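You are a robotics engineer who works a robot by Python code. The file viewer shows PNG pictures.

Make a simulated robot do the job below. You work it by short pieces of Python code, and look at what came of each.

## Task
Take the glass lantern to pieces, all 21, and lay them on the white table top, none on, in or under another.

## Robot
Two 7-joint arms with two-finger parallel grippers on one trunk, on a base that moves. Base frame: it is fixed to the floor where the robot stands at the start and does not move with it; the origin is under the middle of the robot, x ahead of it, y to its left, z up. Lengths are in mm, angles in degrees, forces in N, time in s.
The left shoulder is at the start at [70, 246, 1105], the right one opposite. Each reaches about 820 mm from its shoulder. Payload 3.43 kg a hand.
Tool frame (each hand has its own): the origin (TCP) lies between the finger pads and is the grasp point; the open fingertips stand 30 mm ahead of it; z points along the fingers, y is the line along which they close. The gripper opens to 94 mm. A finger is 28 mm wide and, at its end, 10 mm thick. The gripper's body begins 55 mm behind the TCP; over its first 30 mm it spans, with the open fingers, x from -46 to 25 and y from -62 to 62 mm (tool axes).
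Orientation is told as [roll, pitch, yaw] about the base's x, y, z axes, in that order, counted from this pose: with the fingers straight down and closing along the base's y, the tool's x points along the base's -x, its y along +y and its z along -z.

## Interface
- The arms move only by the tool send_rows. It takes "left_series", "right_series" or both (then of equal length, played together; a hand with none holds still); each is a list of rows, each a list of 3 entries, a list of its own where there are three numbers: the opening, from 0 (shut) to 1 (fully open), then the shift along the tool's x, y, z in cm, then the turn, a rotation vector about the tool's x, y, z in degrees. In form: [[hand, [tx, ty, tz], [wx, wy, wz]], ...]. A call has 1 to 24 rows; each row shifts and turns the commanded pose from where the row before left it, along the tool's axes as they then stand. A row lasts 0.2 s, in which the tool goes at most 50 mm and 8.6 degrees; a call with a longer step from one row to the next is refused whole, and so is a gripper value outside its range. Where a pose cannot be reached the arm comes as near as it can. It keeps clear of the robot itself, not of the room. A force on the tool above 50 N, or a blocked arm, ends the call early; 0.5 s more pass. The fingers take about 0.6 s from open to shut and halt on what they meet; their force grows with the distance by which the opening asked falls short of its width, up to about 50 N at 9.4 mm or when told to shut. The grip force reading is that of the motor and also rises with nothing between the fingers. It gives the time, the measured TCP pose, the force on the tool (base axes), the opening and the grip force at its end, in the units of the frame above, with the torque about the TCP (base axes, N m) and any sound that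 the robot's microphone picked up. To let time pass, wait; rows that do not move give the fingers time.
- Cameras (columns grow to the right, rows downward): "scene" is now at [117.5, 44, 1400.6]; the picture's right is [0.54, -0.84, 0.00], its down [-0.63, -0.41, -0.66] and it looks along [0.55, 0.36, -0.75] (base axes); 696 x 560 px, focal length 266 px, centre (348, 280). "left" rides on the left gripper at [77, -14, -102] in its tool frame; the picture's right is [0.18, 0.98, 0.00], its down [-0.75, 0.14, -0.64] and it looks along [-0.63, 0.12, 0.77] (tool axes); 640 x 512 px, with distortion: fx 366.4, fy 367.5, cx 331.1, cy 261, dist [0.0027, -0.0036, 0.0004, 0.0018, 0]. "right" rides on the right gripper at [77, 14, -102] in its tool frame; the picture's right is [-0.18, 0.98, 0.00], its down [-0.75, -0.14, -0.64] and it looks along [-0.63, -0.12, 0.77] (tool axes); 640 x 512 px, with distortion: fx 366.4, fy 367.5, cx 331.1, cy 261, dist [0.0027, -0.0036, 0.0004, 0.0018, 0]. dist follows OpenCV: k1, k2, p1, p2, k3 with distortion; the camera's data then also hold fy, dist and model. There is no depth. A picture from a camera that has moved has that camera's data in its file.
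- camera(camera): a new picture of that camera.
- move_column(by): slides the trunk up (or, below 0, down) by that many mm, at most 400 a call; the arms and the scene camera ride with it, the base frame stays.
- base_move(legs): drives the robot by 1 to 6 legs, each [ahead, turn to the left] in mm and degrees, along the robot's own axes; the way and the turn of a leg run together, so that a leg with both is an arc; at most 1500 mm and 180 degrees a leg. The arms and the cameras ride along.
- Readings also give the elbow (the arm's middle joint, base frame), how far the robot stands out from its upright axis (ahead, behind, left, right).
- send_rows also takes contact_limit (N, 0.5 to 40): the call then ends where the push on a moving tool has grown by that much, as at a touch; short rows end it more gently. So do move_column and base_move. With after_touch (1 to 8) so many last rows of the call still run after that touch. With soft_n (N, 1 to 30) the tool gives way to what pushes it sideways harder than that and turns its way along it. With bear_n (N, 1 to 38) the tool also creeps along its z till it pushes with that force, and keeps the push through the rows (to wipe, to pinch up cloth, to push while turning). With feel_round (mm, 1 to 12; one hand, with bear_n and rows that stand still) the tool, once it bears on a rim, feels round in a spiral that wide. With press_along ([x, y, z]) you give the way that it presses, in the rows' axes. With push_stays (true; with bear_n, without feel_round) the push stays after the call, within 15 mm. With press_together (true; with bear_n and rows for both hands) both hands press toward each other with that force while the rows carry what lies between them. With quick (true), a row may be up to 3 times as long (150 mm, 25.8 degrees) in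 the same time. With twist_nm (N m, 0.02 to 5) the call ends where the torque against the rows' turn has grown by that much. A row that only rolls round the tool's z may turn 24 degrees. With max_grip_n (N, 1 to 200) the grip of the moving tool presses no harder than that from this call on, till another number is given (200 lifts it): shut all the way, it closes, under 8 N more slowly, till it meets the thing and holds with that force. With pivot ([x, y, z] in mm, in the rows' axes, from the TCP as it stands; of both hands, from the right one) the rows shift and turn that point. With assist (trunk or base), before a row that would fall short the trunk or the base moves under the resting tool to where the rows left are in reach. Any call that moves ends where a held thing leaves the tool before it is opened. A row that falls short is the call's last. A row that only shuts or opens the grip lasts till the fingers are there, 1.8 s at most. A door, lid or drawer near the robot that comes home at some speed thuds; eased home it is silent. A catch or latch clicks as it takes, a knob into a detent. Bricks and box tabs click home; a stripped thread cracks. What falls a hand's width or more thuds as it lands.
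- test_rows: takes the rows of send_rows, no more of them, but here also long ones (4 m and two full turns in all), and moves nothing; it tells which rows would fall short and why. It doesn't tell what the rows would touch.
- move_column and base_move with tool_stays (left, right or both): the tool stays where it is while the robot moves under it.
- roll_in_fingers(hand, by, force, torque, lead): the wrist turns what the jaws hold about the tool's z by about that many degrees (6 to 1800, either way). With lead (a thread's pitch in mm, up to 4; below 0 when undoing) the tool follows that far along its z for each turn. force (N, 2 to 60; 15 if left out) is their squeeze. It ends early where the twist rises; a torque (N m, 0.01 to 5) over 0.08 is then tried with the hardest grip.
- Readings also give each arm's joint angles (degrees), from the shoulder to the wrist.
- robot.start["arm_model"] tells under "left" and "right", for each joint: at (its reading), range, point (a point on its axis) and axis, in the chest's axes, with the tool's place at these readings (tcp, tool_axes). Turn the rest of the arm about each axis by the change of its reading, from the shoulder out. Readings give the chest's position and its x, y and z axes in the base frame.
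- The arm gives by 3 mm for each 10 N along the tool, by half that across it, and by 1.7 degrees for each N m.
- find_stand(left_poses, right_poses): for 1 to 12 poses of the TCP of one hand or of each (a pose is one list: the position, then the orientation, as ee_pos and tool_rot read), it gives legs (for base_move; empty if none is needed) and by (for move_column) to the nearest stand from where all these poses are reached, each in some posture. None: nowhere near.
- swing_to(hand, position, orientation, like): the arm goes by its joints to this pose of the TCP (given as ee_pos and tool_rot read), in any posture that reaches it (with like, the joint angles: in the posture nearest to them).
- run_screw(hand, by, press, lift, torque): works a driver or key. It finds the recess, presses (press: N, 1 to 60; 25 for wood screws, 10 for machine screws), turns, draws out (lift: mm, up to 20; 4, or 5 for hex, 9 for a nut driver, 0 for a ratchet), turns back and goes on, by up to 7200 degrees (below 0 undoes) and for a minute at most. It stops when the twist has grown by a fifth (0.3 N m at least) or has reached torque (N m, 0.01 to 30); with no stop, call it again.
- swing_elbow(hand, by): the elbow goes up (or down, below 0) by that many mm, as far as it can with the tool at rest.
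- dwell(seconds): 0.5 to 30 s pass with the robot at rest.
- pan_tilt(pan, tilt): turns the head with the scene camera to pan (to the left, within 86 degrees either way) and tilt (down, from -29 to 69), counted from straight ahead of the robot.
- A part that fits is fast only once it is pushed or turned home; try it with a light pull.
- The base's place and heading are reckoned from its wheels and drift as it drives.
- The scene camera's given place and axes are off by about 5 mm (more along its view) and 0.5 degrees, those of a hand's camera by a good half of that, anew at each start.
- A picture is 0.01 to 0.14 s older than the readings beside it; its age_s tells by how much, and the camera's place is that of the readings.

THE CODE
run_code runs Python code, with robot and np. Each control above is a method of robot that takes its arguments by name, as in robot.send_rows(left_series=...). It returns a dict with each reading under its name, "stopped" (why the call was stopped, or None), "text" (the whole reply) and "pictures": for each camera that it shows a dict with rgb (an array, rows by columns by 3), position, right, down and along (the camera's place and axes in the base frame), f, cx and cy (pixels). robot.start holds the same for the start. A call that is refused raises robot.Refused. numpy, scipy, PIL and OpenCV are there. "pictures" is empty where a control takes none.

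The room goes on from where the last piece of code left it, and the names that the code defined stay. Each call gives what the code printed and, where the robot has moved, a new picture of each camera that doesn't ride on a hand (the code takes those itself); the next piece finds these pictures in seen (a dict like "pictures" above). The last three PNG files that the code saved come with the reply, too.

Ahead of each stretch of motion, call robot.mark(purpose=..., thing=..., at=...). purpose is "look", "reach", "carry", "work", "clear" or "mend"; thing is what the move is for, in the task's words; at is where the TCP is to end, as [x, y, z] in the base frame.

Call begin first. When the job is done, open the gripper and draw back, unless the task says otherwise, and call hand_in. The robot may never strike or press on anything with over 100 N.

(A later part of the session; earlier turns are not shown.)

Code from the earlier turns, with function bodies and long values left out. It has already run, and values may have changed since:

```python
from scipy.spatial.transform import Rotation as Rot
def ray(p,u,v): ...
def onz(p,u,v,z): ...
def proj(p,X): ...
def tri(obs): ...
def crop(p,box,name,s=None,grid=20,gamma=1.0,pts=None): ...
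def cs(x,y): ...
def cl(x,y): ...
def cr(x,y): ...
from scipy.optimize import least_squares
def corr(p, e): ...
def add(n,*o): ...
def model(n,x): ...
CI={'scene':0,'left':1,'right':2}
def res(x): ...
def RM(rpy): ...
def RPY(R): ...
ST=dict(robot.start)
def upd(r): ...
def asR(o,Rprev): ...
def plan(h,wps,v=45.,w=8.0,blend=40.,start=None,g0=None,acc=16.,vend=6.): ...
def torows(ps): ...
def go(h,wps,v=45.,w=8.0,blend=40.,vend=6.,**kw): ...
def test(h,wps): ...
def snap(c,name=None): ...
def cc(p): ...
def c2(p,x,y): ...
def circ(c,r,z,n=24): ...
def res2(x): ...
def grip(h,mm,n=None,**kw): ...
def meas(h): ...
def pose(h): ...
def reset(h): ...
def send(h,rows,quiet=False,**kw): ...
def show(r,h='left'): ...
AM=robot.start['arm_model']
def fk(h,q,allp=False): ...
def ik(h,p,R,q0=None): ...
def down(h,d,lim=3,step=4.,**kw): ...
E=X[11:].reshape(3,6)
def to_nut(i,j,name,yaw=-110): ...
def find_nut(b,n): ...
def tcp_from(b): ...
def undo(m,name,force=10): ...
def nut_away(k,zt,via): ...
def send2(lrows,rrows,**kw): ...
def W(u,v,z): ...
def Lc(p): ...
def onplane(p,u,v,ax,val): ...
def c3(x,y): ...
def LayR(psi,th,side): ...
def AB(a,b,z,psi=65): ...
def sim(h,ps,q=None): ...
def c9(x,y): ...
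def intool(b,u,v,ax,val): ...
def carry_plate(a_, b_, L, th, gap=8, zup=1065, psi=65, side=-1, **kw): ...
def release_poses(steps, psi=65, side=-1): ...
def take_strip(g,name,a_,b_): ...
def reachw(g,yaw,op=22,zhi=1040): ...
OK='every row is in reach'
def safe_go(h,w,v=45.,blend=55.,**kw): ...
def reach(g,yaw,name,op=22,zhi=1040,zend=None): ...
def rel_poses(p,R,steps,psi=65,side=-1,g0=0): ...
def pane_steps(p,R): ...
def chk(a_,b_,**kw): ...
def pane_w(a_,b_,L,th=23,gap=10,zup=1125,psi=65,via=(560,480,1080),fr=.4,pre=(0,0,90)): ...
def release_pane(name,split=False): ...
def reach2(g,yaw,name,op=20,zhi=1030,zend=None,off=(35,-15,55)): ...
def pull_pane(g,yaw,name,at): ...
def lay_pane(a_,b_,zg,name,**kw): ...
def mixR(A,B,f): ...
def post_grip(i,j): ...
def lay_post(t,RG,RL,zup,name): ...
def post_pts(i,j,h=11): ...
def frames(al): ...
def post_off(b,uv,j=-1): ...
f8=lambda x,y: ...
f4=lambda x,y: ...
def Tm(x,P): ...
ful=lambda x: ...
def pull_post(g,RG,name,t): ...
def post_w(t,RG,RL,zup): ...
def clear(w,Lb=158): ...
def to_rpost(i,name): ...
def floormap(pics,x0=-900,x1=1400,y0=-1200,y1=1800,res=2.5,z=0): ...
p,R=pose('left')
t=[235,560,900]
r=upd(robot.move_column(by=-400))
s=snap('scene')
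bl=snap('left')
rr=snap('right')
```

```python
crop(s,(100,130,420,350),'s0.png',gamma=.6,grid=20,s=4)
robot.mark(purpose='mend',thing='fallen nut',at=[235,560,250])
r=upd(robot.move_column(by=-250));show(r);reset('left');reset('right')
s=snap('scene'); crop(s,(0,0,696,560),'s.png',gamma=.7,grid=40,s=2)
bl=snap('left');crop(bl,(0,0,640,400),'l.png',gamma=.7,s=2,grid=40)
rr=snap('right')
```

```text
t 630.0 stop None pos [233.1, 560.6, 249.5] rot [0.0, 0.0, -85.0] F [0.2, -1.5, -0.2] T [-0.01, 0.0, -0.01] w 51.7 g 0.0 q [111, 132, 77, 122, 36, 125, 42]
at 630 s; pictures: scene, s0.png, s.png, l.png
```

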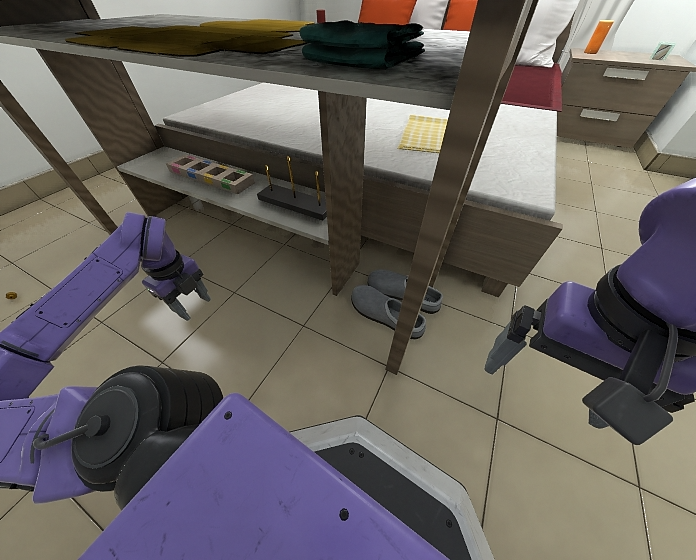

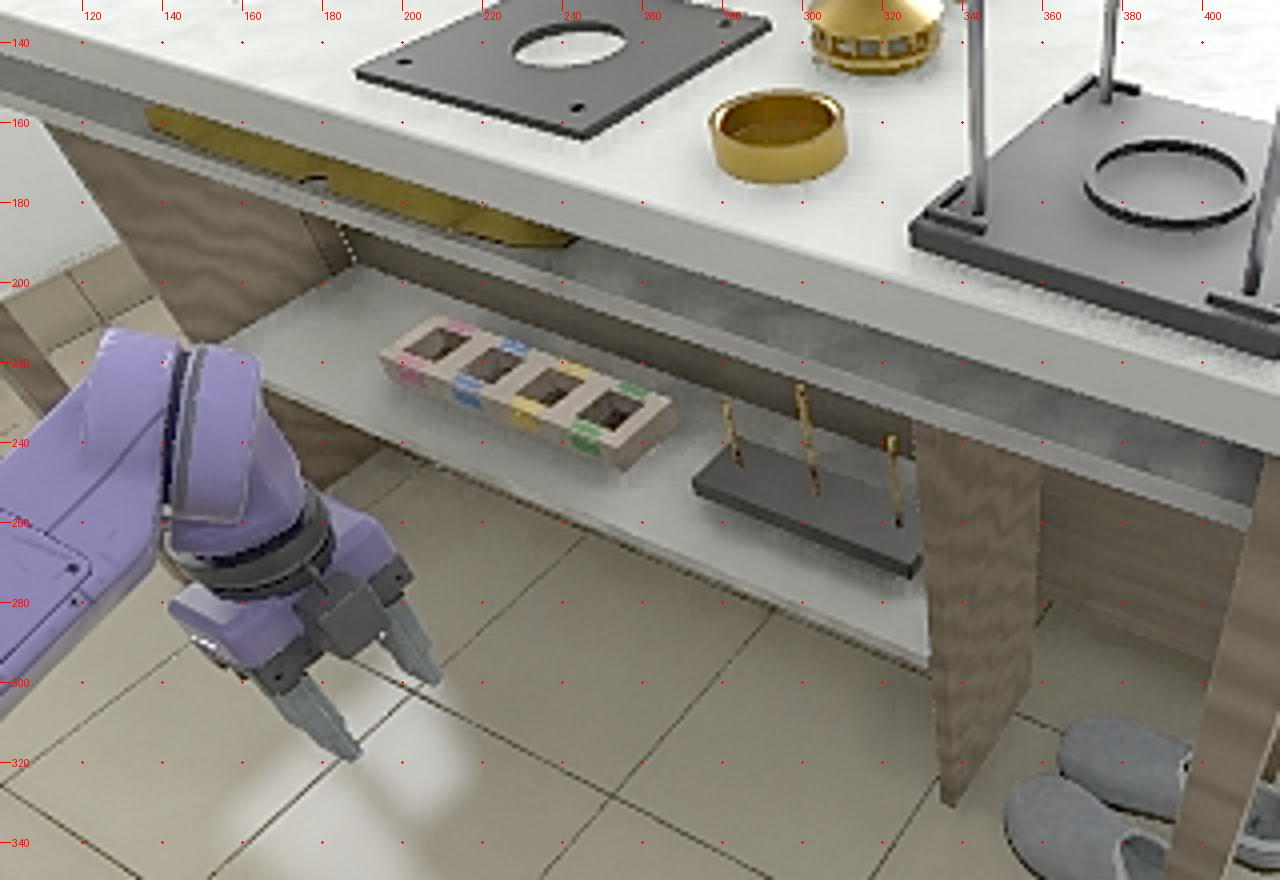

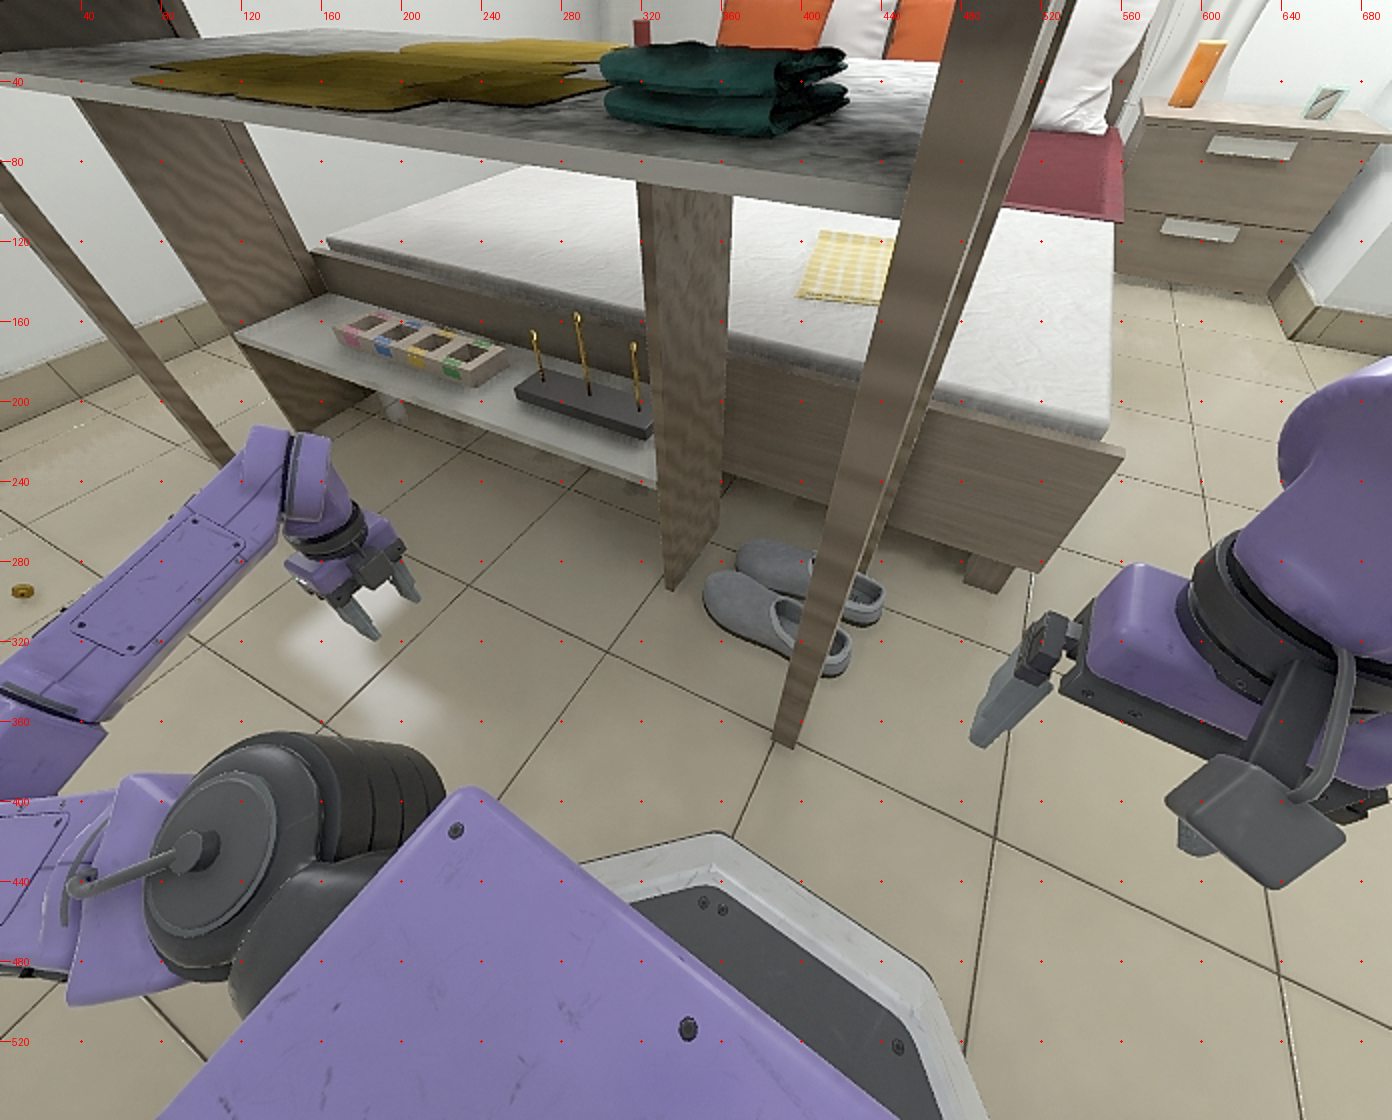

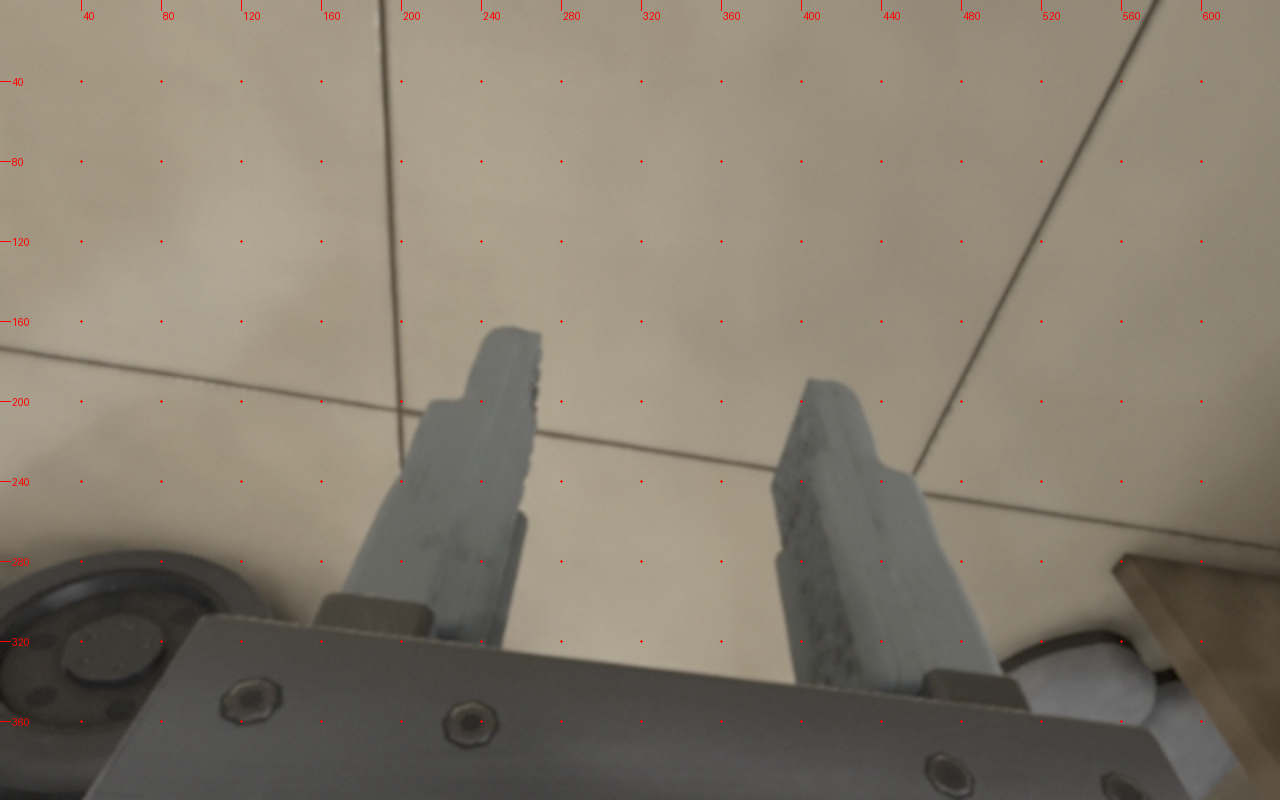

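```python
N0=onz(cc(s),11,295,8);print(N0)
robot.mark(purpose='look',thing='fallen nut',at=pose('left')[0].tolist())
r=upd(robot.pan_tilt(pan=85,tilt=28))
s=snap('scene'); crop(cc(s),(0,0,696,560),'s.png',gamma=.8,grid=40,s=2,pts=[[x,y,0] for x in (-600,-400,-200,0,200) for y in (600,800,1000,1200,1400,1600)])
print(proj(cc(s),N0),ST['robot x, y, heading'],ST['stands out'])
```

```text
[ -36.18656259 1362.05858089    8.        ]
[[309.96305301 297.57918783]] [2.8, 0.4, 0.1] [380.0, 272.0, 663.0, 467.0]
at 632 s; pictures: scene, s.png
```

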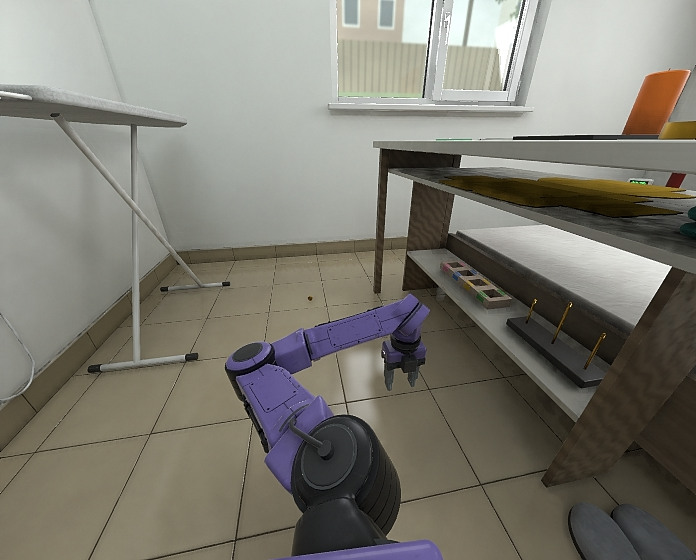

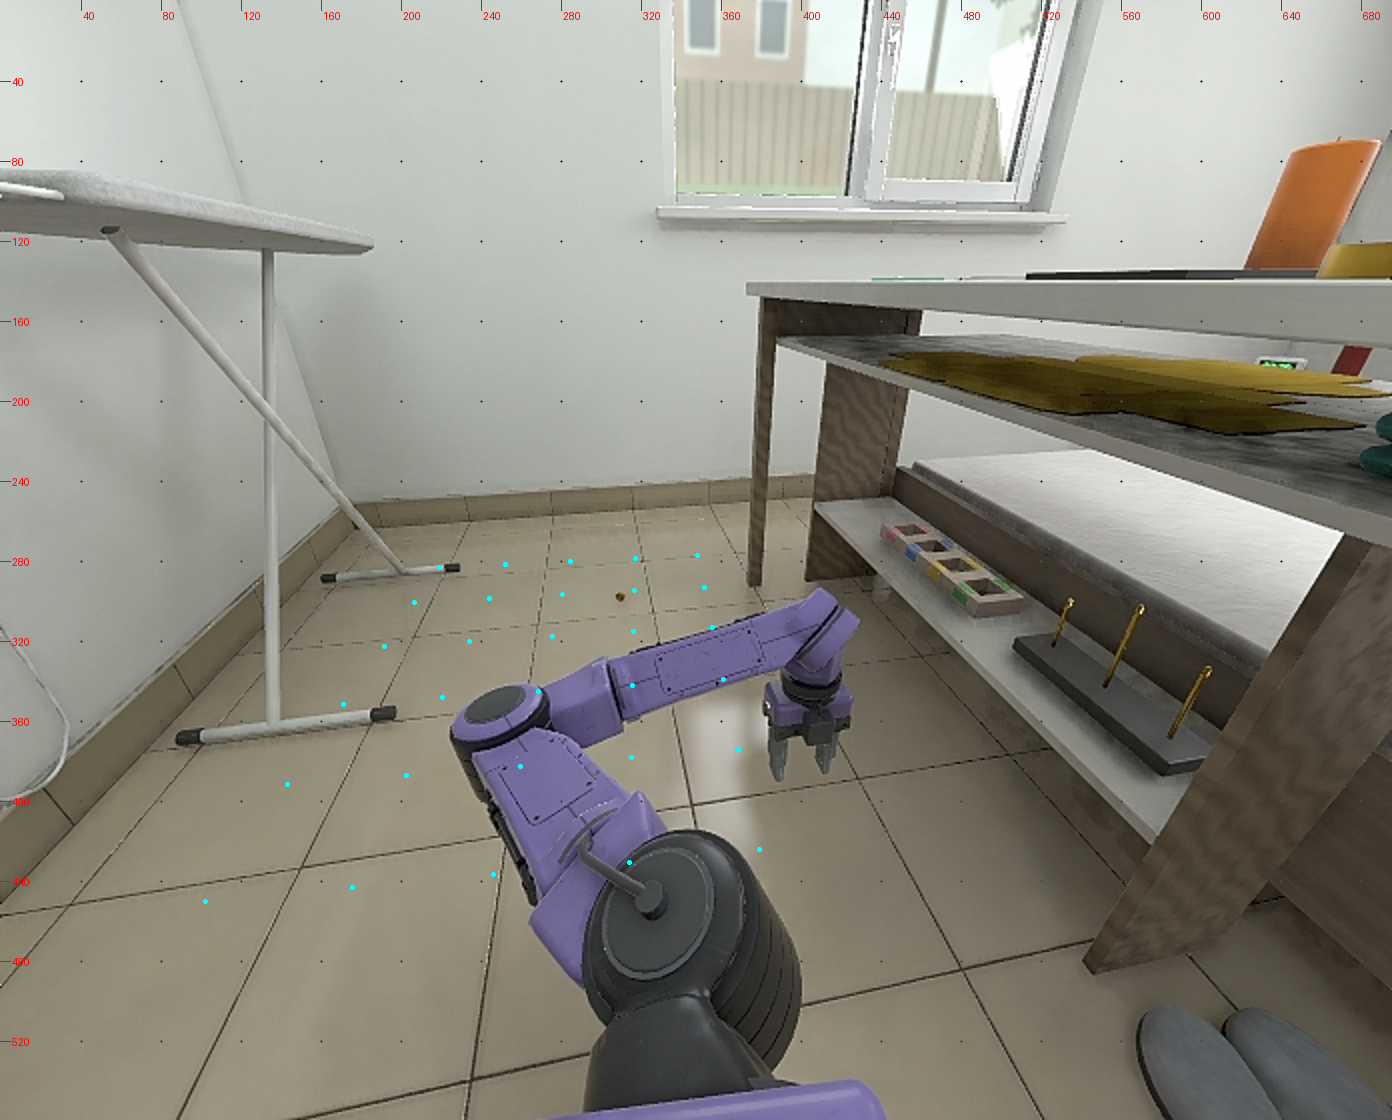

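```python
q=cc(s);h2=lambda x,y:(x/2-.5,y/2-.5)
print('nut',onz(q,*h2(620,597),8).round())
F=[onz(q,*h2(*t),15) for t in [(178,738),(397,712),(322,579),(460,567),(274,724),(402,572)]];print(np.round(F))
n_=np.cross(F[5]-F[4],[0,0,1]);n_/=np.linalg.norm(n_)
for t in [(112,233),(268,250),(373,243)]:
    o,d=ray(q,*h2(*t));print(t,(o+d*((F[4]-o)@n_)/(d@n_)).round())
zb=860
print('board edge',[onz(q,*h2(*t),z).round() for z in (870,890) for t in [(80,172),(200,196),(300,220)]])
print('table leg',onz(q,*h2(754,586),0).round(),'panel',onz(q,*h2(808,579),0).round(),onz(q,*h2(1090,968),0).round(),q['position'])
crop(s,(0,60,230,180),'s.png',gamma=1,grid=20)
```

```text
nut [ -39. 1358.    8.]
[[-857.  919.   15.]
 [-469.  949.   15.]
 [-906. 1535.   15.]
 [-526. 1569.   15.]
 [-697.  939.   15.]
 [-689. 1555.   15.]]
(112, 233) [-695. 1065.  844.]
(268, 250) [-691. 1419.  838.]
(373, 243) [-685. 1912.  876.]
board edge [array([-445.,  736.,  870.]), array([-450.,  895.,  870.]), array([-491., 1180.,  870.]), array([-558.,  881.,  890.]), array([-564., 1074.,  890.]), array([-614., 1424.,  890.])]
table leg [ 343. 1393.    0.] panel [ 508. 1416.    0.] [589. 402.   0.] [ 59.12542156  90.92409478 780.48411157]
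at 632 s; pictures: s.png
```

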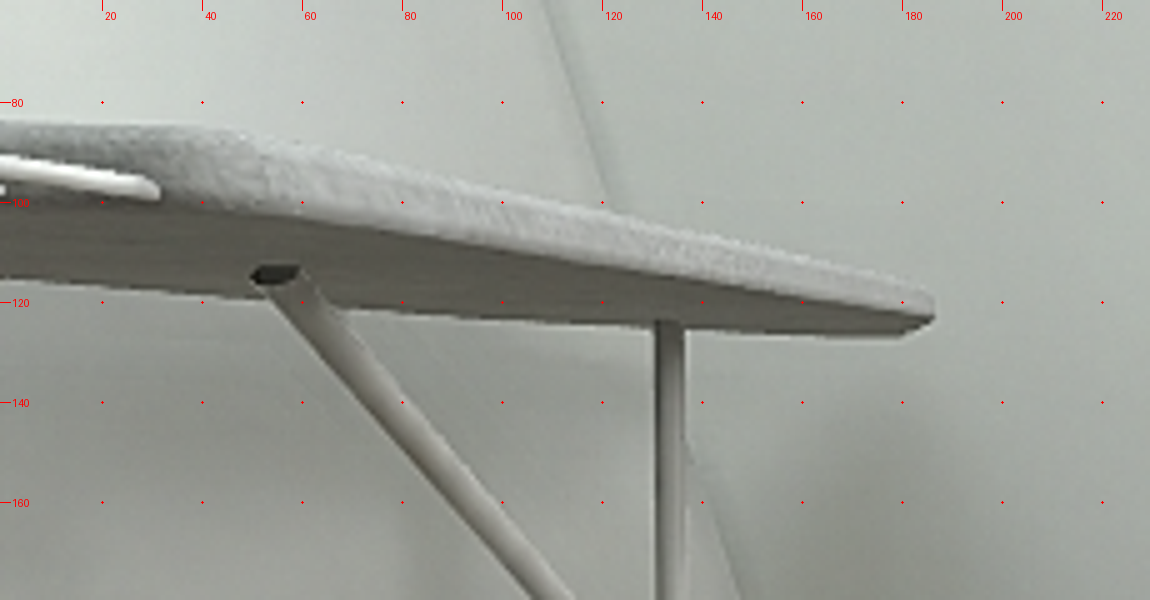

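```python
import inspect
s=snap('scene'); crop(s,(0,0,696,560),'s.png',s=2,grid=0,pts=[[-38,1360,7]])
print(AM['right']['range'],AM['left']['range'])
```

```text
[[-66.0, 170.0], [-23.0, 147.0], [-147.0, 147.0], [2.0, 144.0], [-164.0, 164.0], [-164.0, 164.0], [-172.0, 172.0]] [[-66.0, 170.0], [-23.0, 147.0], [-147.0, 147.0], [2.0, 144.0], [-164.0, 164.0], [-164.0, 164.0], [-172.0, 172.0]]
at 632 s; pictures: s.png
```

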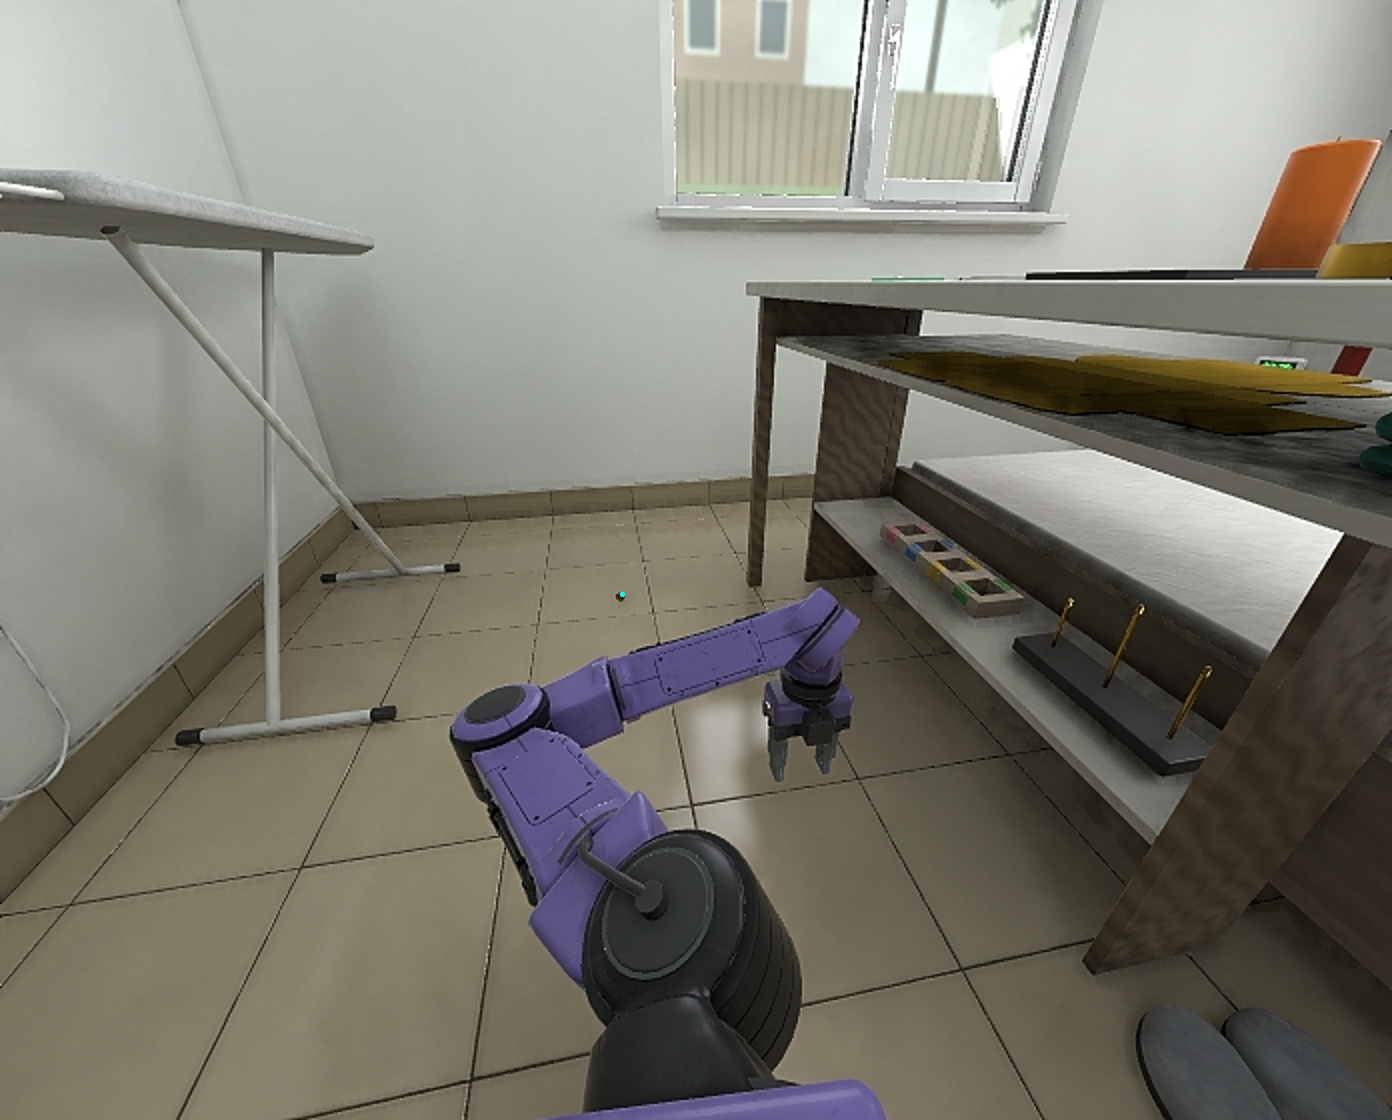

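```python
c=cc(s)
for nm,(u,v) in dict(wall1=(0,903),wall2=(200,680),wall3=(350,530),far1=(470,520),far2=(745,502),leg=(754,586),legn=(1094,972),foot=(397,716),foot2=(459,570),nut=(620,598)).items():
    print(nm,onz(c,u/2,v/2,0).round())
for h in ['left','right']:
    p,R,pts=fk(h,ST[h+'_joint angles'],True);print(h,p.round(),[x.round().tolist() for x in pts])
reset('left');reset('right')
for h,cands in [('left',[([450,170,250],-60),([480,200,220],-60),([450,220,250],-85),([420,200,250],-85)]),('right',[([430,-70,250],0),([480,-60,220],0),([500,-60,200],-20),([520,-60,160],-20)])]:
    for P,y in cands:
        ps=plan(h,[(P,y,None)]);q,e=sim(h,ps);p,R,pts=fk(h,q,True)
        print(h,P,y,q,e,'elbow',pts[3].round(),'wrist',pts[5].round(),test(h,[(P,y,None)]))
```

```text
wall1 [-889.  624.    0.]
wall2 [-952. 1109.    0.]
wall3 [-1003.  1915.     0.]
far1 [-603. 1962.    0.]
far2 [ 432. 2031.    0.]
leg [ 344. 1387.    0.]
legn [591. 396.   0.]
foot [-472.  951.    0.]
foot2 [-530. 1572.    0.]
nut [ -37. 1360.    0.]
left [234. 559. 249.] [[70.0, 176.0, 453.0], [70.0, 246.0, 453.0], [16.0, 310.0, 432.0], [-88.0, 480.0, 384.0], [13.0, 525.0, 398.0], [234.0, 559.0, 439.0], [234.0, 559.0, 384.0]]
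right [320. -81. 475.] [[70.0, -178.0, 453.0], [70.0, -247.0, 453.0], [121.0, -302.0, 497.0], [254.0, -406.0, 613.0], [290.0, -306.0, 642.0], [320.0, -81.0, 665.0], [320.0, -81.0, 610.0]]
left [450, 170, 250] -60 [112.  48.  63. 115.  73.  90. 156.] [16.7  0. ] elbow [273. 443. 520.] wrist [449. 170. 437.] every row is in reach
left [480, 200, 220] -60 [110.  48.  60. 108.  73.  85. 150.] [15.7  0. ] elbow [275. 444. 512.] wrist [482. 198. 413.] every row is in reach
left [450, 220, 250] -85 [113.  57.  62. 116.  70.  92. 123.] [12.4  0. ] elbow [241. 474. 510.] wrist [452. 223. 440.] every row is in reach
left [420, 200, 250] -85 [114.  57.  62. 123.  70.  92. 130.] [13.9  0. ] elbow [240. 474. 513.] wrist [419. 200. 440.] every row is in reach
right [430, -70, 250] 0 [ 106.   33.   72.  112.   72.   91. -131.] [4.6 0. ] elbow [ 321. -381.  515.] wrist [429. -72. 443.] every row is in reach
right [480, -60, 220] 0 [ 101.   27.   70.   99.   72.   88. -137.] [4.8 0. ] elbow [ 338. -354.  494.] wrist [480. -63. 405.] every row is in reach
right [500, -60, 200] -20 [  98.   25.   70.   93.   71.   88. -119.] [5.4 0. ] elbow [ 343. -344.  481.] wrist [502. -63. 387.] every row is in reach
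right [520, -60, 160] -20 [  93.   22.   69.   86.   70.   84. -121.] [6.4 0. ] elbow [ 349. -330.  457.] wrist [520. -63. 347.] every row is in reach
at 632 s; pictures: scene
```

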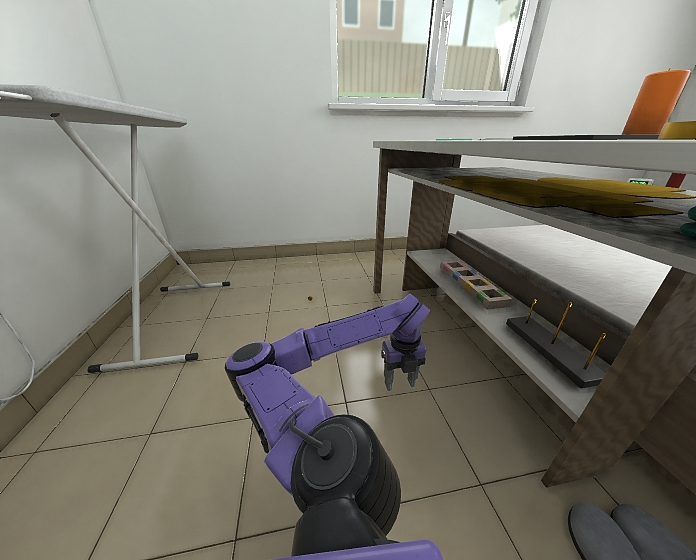

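```python
def ik_el(h,p,R,ey,q0):
    rg=np.array(AM[h]['range']);C=np.array(ST['chest axes']);c0=np.array(ST['chest position'])
    def f(q):
        a,B,pts=fk(h,q,True);return np.r_[a-p,200*Rot.from_matrix(B.T@R).as_rotvec(),0.2*((C@(pts[3]-c0))[1]-ey),0.002*(q-q0)]
    s=least_squares(f,np.clip(q0,rg[:,0]+3.1,rg[:,1]-3.1),bounds=(rg[:,0]+3,rg[:,1]-3));return s.x,np.linalg.norm(s.fun[:6])
QT={}
for h,P,y,ey,q0 in [('left',[430,190,240],-60,290,[130,30,40,115,40,90,150]),('left',[430,190,240],-40,290,[130,30,40,115,40,90,150]),('right',[420,-60,220],0,-280,[130,20,40,112,40,91,-131])]:
    q,e=ik_el(h,np.array(P,float),RM([0,0,y]),ey,np.array(q0,float));QT[h,y]=q
    print(h,y,q.round(),e.round(2))
    qa=np.array(ST[h+'_joint angles'])
    for t in np.linspace(0,1,6):
        p,R,pts=fk(h,qa+(q-qa)*t,True);print('   ',p.round(),RPY(R).round(),'el',pts[3].round(),'wr',pts[5].round())
```

```text
left -60 [150.  10.  14. 120. 141.  41. 140.] 0.0
    [234. 559. 249.] [  0.  -0. -85.] el [-88. 480. 384.] wr [234. 559. 439.]
    [367. 435. 260.] [   7.   -8. -100.] el [ 22. 530. 412.] wr [350. 466. 447.]
    [415. 301. 273.] [   5.  -15. -107.] el [127. 530. 472.] wr [412. 354. 455.]
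    [411. 207. 267.] [  -3.  -17. -101.] el [204. 484. 553.] wr [431. 258. 449.]
    [404. 172. 248.] [ -9.  -9. -84.] el [241. 399. 631.] wr [430. 203. 434.]
    [430. 190. 240.] [  0.   0. -60.] el [238. 290. 687.] wr [430. 190. 430.]
left -40 [ 38.  40. 144. 120. -10. 161. 122.] 4.67
    [234. 559. 249.] [  0.  -0. -85.] el [-88. 480. 384.] wr [234. 559. 439.]
    [297. 557. 303.] [ -2.  17. -79.] el [-18. 523. 443.] wr [315. 503. 484.]
    [374. 497. 317.] [  4.  26. -73.] el [ 74. 537. 459.] wr [385. 414. 488.]
    [429. 398. 296.] [ 11.  23. -66.] el [160. 521. 430.] wr [424. 317. 468.]
    [446. 287. 263.] [ 11.  11. -56.] el [218. 480. 364.] wr [434. 237. 446.]
    [432. 187. 238.] [ -0.  -1. -40.] el [232. 418. 284.] wr [431. 189. 428.]
right 0 [ 133.   10.   40.  112.  114.   53. -128.] 0.0
    [320. -81. 475.] [ 0.  0. -0.] el [ 254. -406.  613.] wr [320. -81. 665.]
    [341. -56. 425.] [-0.  2.  2.] el [ 267. -381.  619.] wr [348. -55. 615.]
    [359. -40. 371.] [0. 3. 3.] el [ 278. -356.  624.] wr [370. -40. 561.]
    [377. -35. 317.] [0. 4. 3.] el [ 287. -331.  628.] wr [389. -35. 506.]
    [397. -42. 265.] [0. 3. 2.] el [ 293. -306.  630.] wr [405. -42. 455.]
    [420. -60. 220.] [-0. -0.  0.] el [ 297. -280.  632.] wr [420. -60. 410.]
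at 632 s; pictures: none, as the robot has not moved
```

```python
def W(P):
    x,y,hd=ST['robot x, y, heading'];a=np.radians(hd)
    return np.array([x+P[0]*np.cos(a)-P[1]*np.sin(a),y+P[0]*np.sin(a)+P[1]*np.cos(a),P[2]])
def st(r):
    upd(r);reset('left');reset('right')
    print('t',r['clock'],'stop',r['stopped'],'base',r['robot x, y, heading'],'out',r['stands out'],'trunk',r['trunk travel left (down, up)'],r.get('heard'))
    for h in['left','right']:print('  ',h,r[h+'_ee_pos'],r[h+'_tool_rot'],'el',r[h+'_elbow'],np.round(r[h+'_joint angles']).tolist(),'w',r[h+'_width'],'g',r[h+'_grip_force'],'F',r[h+'_wrist_force'])
    return r
robot.mark(purpose='mend',thing='fallen nut of the lantern',at=[303,190,240])
r=st(robot.base_move(legs=[[-130,0]]));assert not r['stopped']
hd=ST['robot x, y, heading'][2]
r=st(robot.swing_to(hand='left',position=W([430,190,240]).tolist(),orientation=[0,0,hd-85],like=[150,10,14,120,141,41,115]));assert not r['stopped']
robot.mark(purpose='mend',thing='fallen nut of the lantern',at=W([420,-60,220]).tolist())
r=st(robot.swing_to(hand='right',position=W([420,-60,220]).tolist(),orientation=[0,0,hd],like=QT['right',0].tolist()))
```

```text
t 633.3 stop None base [-134.3, -1.7, -0.2] out [380.0, 272.0, 663.0, 467.0] trunk [-33.0, 807.0] None
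   left [103.6, 558.0, 249.6] [0.0, 0.0, -85.0] el [-221.2, 479.6, 383.3] [111.0, 132.0, 77.0, 122.0, 36.0, 125.0, 42.0] w 51.7 g 0.0 F [-0.9, -0.5, -0.6]
   right [188.9, -81.7, 474.0] [0.0, 0.1, 0.0] el [125.9, -404.3, 614.7] [131.0, 39.0, 89.0, 120.0, 91.0, 118.0, -137.0] w 93.9 g 0.0 F [0.2, -0.9, 0.2]
t 637.4 stop None base [-134.3, -1.7, -0.2] out [483.0, 272.0, 353.0, 467.0] trunk [-33.0, 807.0] None
   left [295.7, 187.5, 239.8] [0.0, 0.1, -85.1] el [108.4, 292.1, 686.6] [150.0, 11.0, 15.0, 121.0, 140.0, 41.0, 117.0] w 51.7 g 0.0 F [-0.2, 0.3, -0.9]
   right [189.0, -81.6, 474.0] [0.0, 0.1, 0.0] el [125.9, -404.3, 614.7] [131.0, 39.0, 89.0, 120.0, 91.0, 118.0, -137.0] w 93.9 g 0.1 F [0.5, 0.4, -0.6]
t 639.4 stop None base [-134.3, -1.7, -0.2] out [483.0, 272.0, 353.0, 343.0] trunk [-33.0, 807.0] None
   left [295.8, 187.4, 239.7] [0.0, 0.1, -85.2] el [108.4, 292.1, 686.6] [150.0, 11.0, 15.0, 121.0, 140.0, 41.0, 117.0] w 51.7 g 0.0 F [-0.1, -0.1, 0.4]
   right [286.1, -62.7, 219.7] [0.1, 0.1, 0.0] el [159.6, -277.7, 636.9] [134.0, 9.0, 38.0, 113.0, 117.0, 51.0, -129.0] w 93.9 g 0.0 F [-0.4, -1.2, 0.6]
at 639 s; pictures: scene
```

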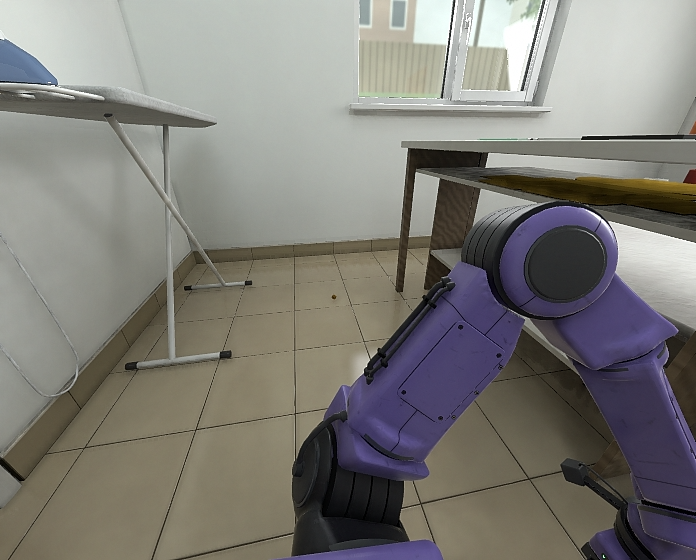

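```python
print(onz(cc(dict(seen['scene'],cam='scene')),333.5,297,7).round())
robot.mark(purpose='mend',thing='fallen nut of the lantern',at=[5,1290,220])
upd(robot.pan_tilt(pan=0,tilt=52))
r=st(robot.base_move(legs=[[0,86.5],[870,0]]))
s=snap('scene');b=snap('right','r.png')
```

```text
[ -38. 1356.    7.]
t 649.5 stop None base [-94.2, 860.4, 87.3] out [484.0, 272.0, 353.0, 343.0] trunk [-33.0, 807.0] None
   left [-266.2, 1297.6, 239.9] [0.1, 0.1, 2.5] el [-375.8, 1113.5, 687.1] [150.0, 11.0, 15.0, 121.0, 140.0, 41.0, 117.0] w 51.7 g 0.1 F [0.5, -0.6, -0.8]
   right [-15.1, 1277.0, 219.2] [-0.1, 0.0, 87.6] el [188.8, 1140.9, 639.7] [134.0, 9.0, 38.0, 113.0, 117.0, 51.0, -128.0] w 93.9 g 0.2 F [-0.4, 0.6, 0.5]
at 650 s; pictures: scene, r.png
```

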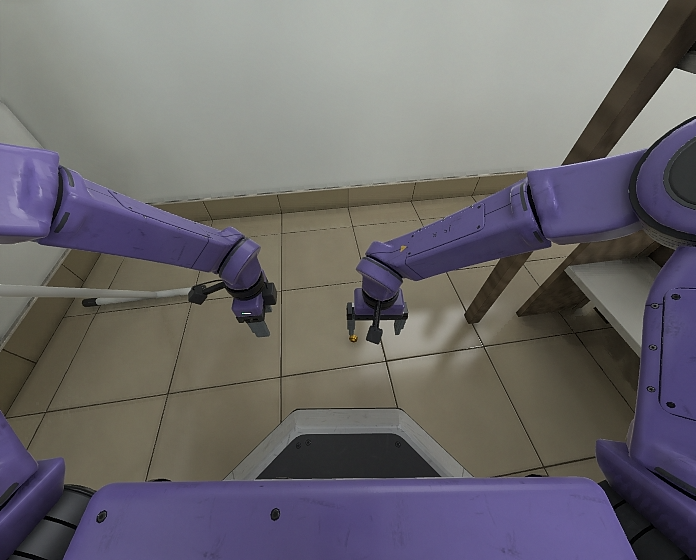

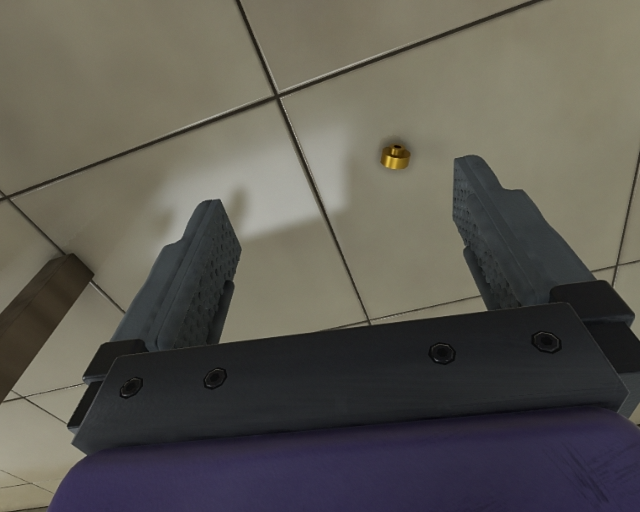

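```python
print(CI,E)
crop(b,(365,128,425,188),'a.png',s=14,grid=10);crop(s,(335,322,371,354),'b.png',s=20,grid=5)
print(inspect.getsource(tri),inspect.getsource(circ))
print(onz(b,397,150,14).round(1),onz(cc(s),353,338.5,7).round(1),onz(s,353,338.5,7).round(1))
```

```text
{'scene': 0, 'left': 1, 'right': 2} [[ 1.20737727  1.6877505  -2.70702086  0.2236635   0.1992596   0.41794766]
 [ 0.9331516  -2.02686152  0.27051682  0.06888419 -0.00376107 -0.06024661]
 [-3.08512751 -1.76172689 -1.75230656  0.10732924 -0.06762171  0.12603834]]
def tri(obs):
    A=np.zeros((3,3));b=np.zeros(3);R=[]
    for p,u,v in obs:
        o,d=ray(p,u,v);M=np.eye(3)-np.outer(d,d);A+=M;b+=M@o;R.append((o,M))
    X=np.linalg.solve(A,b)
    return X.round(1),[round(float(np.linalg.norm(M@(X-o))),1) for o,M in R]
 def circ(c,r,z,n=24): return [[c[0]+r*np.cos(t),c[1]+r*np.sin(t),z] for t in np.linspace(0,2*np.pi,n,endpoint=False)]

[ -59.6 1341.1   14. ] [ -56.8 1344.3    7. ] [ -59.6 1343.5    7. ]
at 650 s; pictures: a.png, b.png
```

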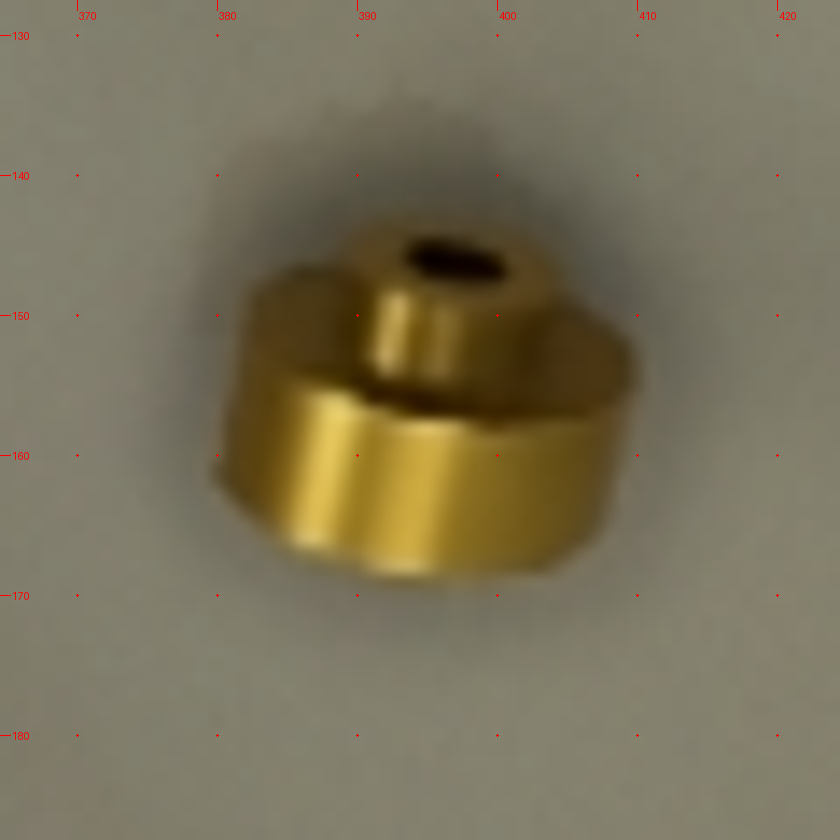

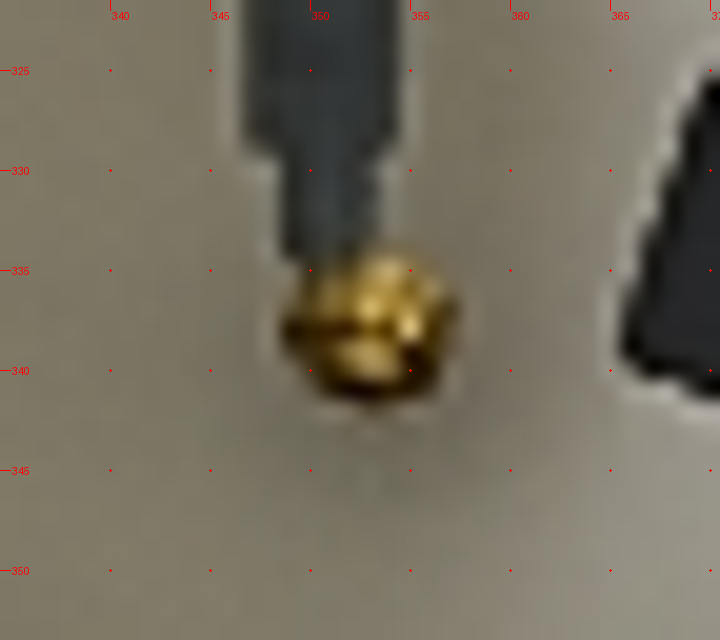

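```python
p,R=pose('right')
for q in (b,cc(b)):
    print('hole',onz(q,397,146.2,13).round(1),'L',onz(q,382,149,13).round(1),onz(q,379.8,161,13).round(1),'R',onz(q,409.8,153,13).round(1),onz(q,407.7,165,13).round(1))
    for uv in [(219,200),(241,250),(454,159),(453,217)]:
        o,d=ray(q,*uv);o=R.T@(o-p);d=R.T@d;print('   tip',(o+d*(30-o[2])/d[2]).round(1))
crop(b,(430,140,560,320),'a.png',s=6,gamma=.6)
def tilt(yaw,beta): return RM([0,0,yaw])@Rot.from_euler('y',beta,degrees=True).as_matrix()
print(tilt(90,55).round(2))
q0=np.array(ST['right_joint angles'])
for yaw in [90,45,0,-45,-90,-120]:
    st0=(np.array([-20,1300,330.]),RM([0,0,87]))
    Rm=tilt((87+yaw)/2,20)
    ps=plan('right',[([200,1280,330],Rm,None),([450,1180,805-650],tilt(yaw,55),None)],start=st0)
    qs,_=sim('right',plan('right',[(st0[0],st0[1],None)]))
    q,e=sim('right',ps,qs);_,_,pts=fk('right',q,True);print(yaw,len(ps),q,e,'el',(pts[3]+[0,0,650]).round(),'wr',(pts[5]+[0,0,650]).round())
```

```text
hole [ -60.1 1338.2   13. ] L [ -47.1 1337.7   13. ] [ -43.6 1348.3   13. ] R [ -70.4 1346.9   13. ] [ -67.5 1357.8   13. ]
   tip [  9.7 -44.8  30. ]
   tip [-16.9 -44.8  30. ]
   tip [10.  49.7 30. ]
   tip [-16.7  50.   30. ]
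hole [ -57.6 1334.6   13. ] L [ -44.6 1334.1   13. ] [ -41.1 1344.7   13. ] R [ -67.8 1343.3   13. ] [ -65.  1354.2   13. ]
   tip [ 13.1 -47.5  30. ]
   tip [-13.5 -47.5  30. ]
   tip [13.1 47.1 30. ]
   tip [-13.6  47.4  30. ]
[[-0.   -1.   -0.  ]
 [-0.57  0.   -0.82]
 [ 0.82  0.   -0.57]]
90 16 [ 132.   44.   -6.  105.   90.   79. -169.] [ 25.  128.6] el [ 364. 1086. 1220.] wr [ 356. 1258.  931.]
45 16 [ 128.   81.   20.   83.   90.  111. -169.] [14.3 82.8] el [ 440.  971. 1116.] wr [ 504. 1254.  948.]
0 18 [ 117.   87.   25.   67.  118.  110. -169.] [20.2  0.1] el [ 444.  947. 1092.] wr [ 605. 1181.  913.]
-45 22 [ 167.   80.  -41.   74.  161.   82. -147.] [27.4 53.3] el [ 443.  939. 1129.] wr [ 606. 1122.  899.]
-90 27 [114. 144.  49. 120.  81.  32. -45.] [27.1  0. ] el [334. 720. 996.] wr [ 449. 1025.  915.]
-120 31 [114. 144.  41. 131.   1.  41.  41.] [20.8  0. ] el [332. 720. 993.] wr [ 374. 1043.  913.]
at 650 s; pictures: a.png
```

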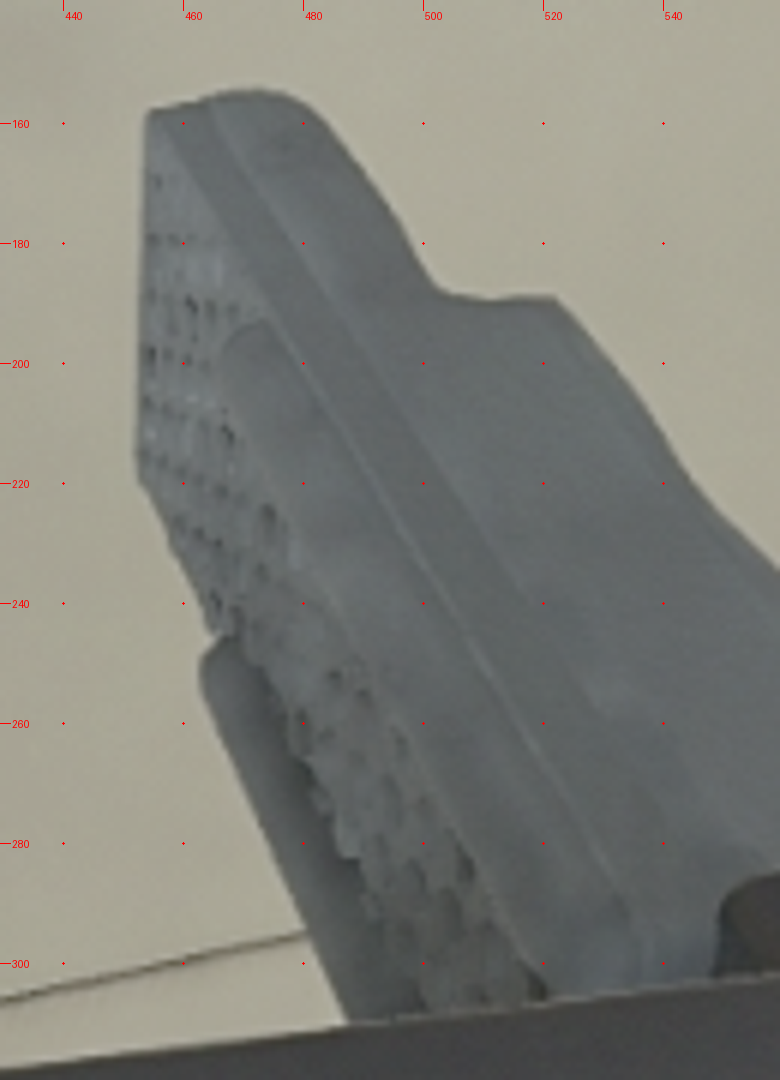

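```python
NC=np.array([-54.6,1344.1,13]);Rg=tilt(71,-15);NT=np.array([-1,0,21.6]);Pg=NC-Rg@NT;print(Pg)
w=[(Pg+[0,0,45],Rg,46)]
q,e=sim('right',plan('right',w+[(Pg,None,None)]));print(q,e,[x.round() for x in fk('right',q,True)[2]][3:6]);tt=test('right',w+[(Pg,None,None)]);print(tt);assert tt==OK
robot.mark(purpose='mend',thing='fallen nut of the lantern',at=Pg.tolist())
r=safe_go('right',w,v=35.);print(r['right_elbow'],r['stands out'])
b2=snap('right','r.png')
def nutpts(c,ang,n=16):
    a=np.array([np.cos(np.radians(ang)),np.sin(np.radians(ang)),0]);l=np.array([-a[1],a[0],0]);z=np.array([0,0,1.])
    return [c+a*o+rr*(l*np.cos(t)+z*np.sin(t)) for o,rr in[(6,13),(-6,13),(-12,7)] for t in np.linspace(0,np.pi,n)]+[c-a*12]
u,v=proj(cc(b2),NC)[0].astype(int);crop(b2,(u-50,v-50,u+50,v+50),'a.png',s=10,grid=10,pts=nutpts(NC,71))
```

```text
[ -56.73456065 1337.90078575   33.6051788 ]
[108. -20.  22.  87. 100.  30. -79.] [11.7  0. ] [array([  55., 1190.,  510.]), array([   8., 1241.,  424.]), array([ -74., 1292.,  218.])]
every row is in reach
t 651.8 stop None pos [-57.0, 1337.1, 79.7] rot [0.1, -14.9, 70.9] F [1.0, 0.8, 0.4] T [-0.02, -0.02, -0.02] w 45.0 g 0.0 q [114, -14, 28, 93, 96, 36, -81]
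[81.2, 1187.8, 542.2] [508.0, 272.0, 353.0, 312.0]
at 652 s; pictures: scene, r.png, a.png
```

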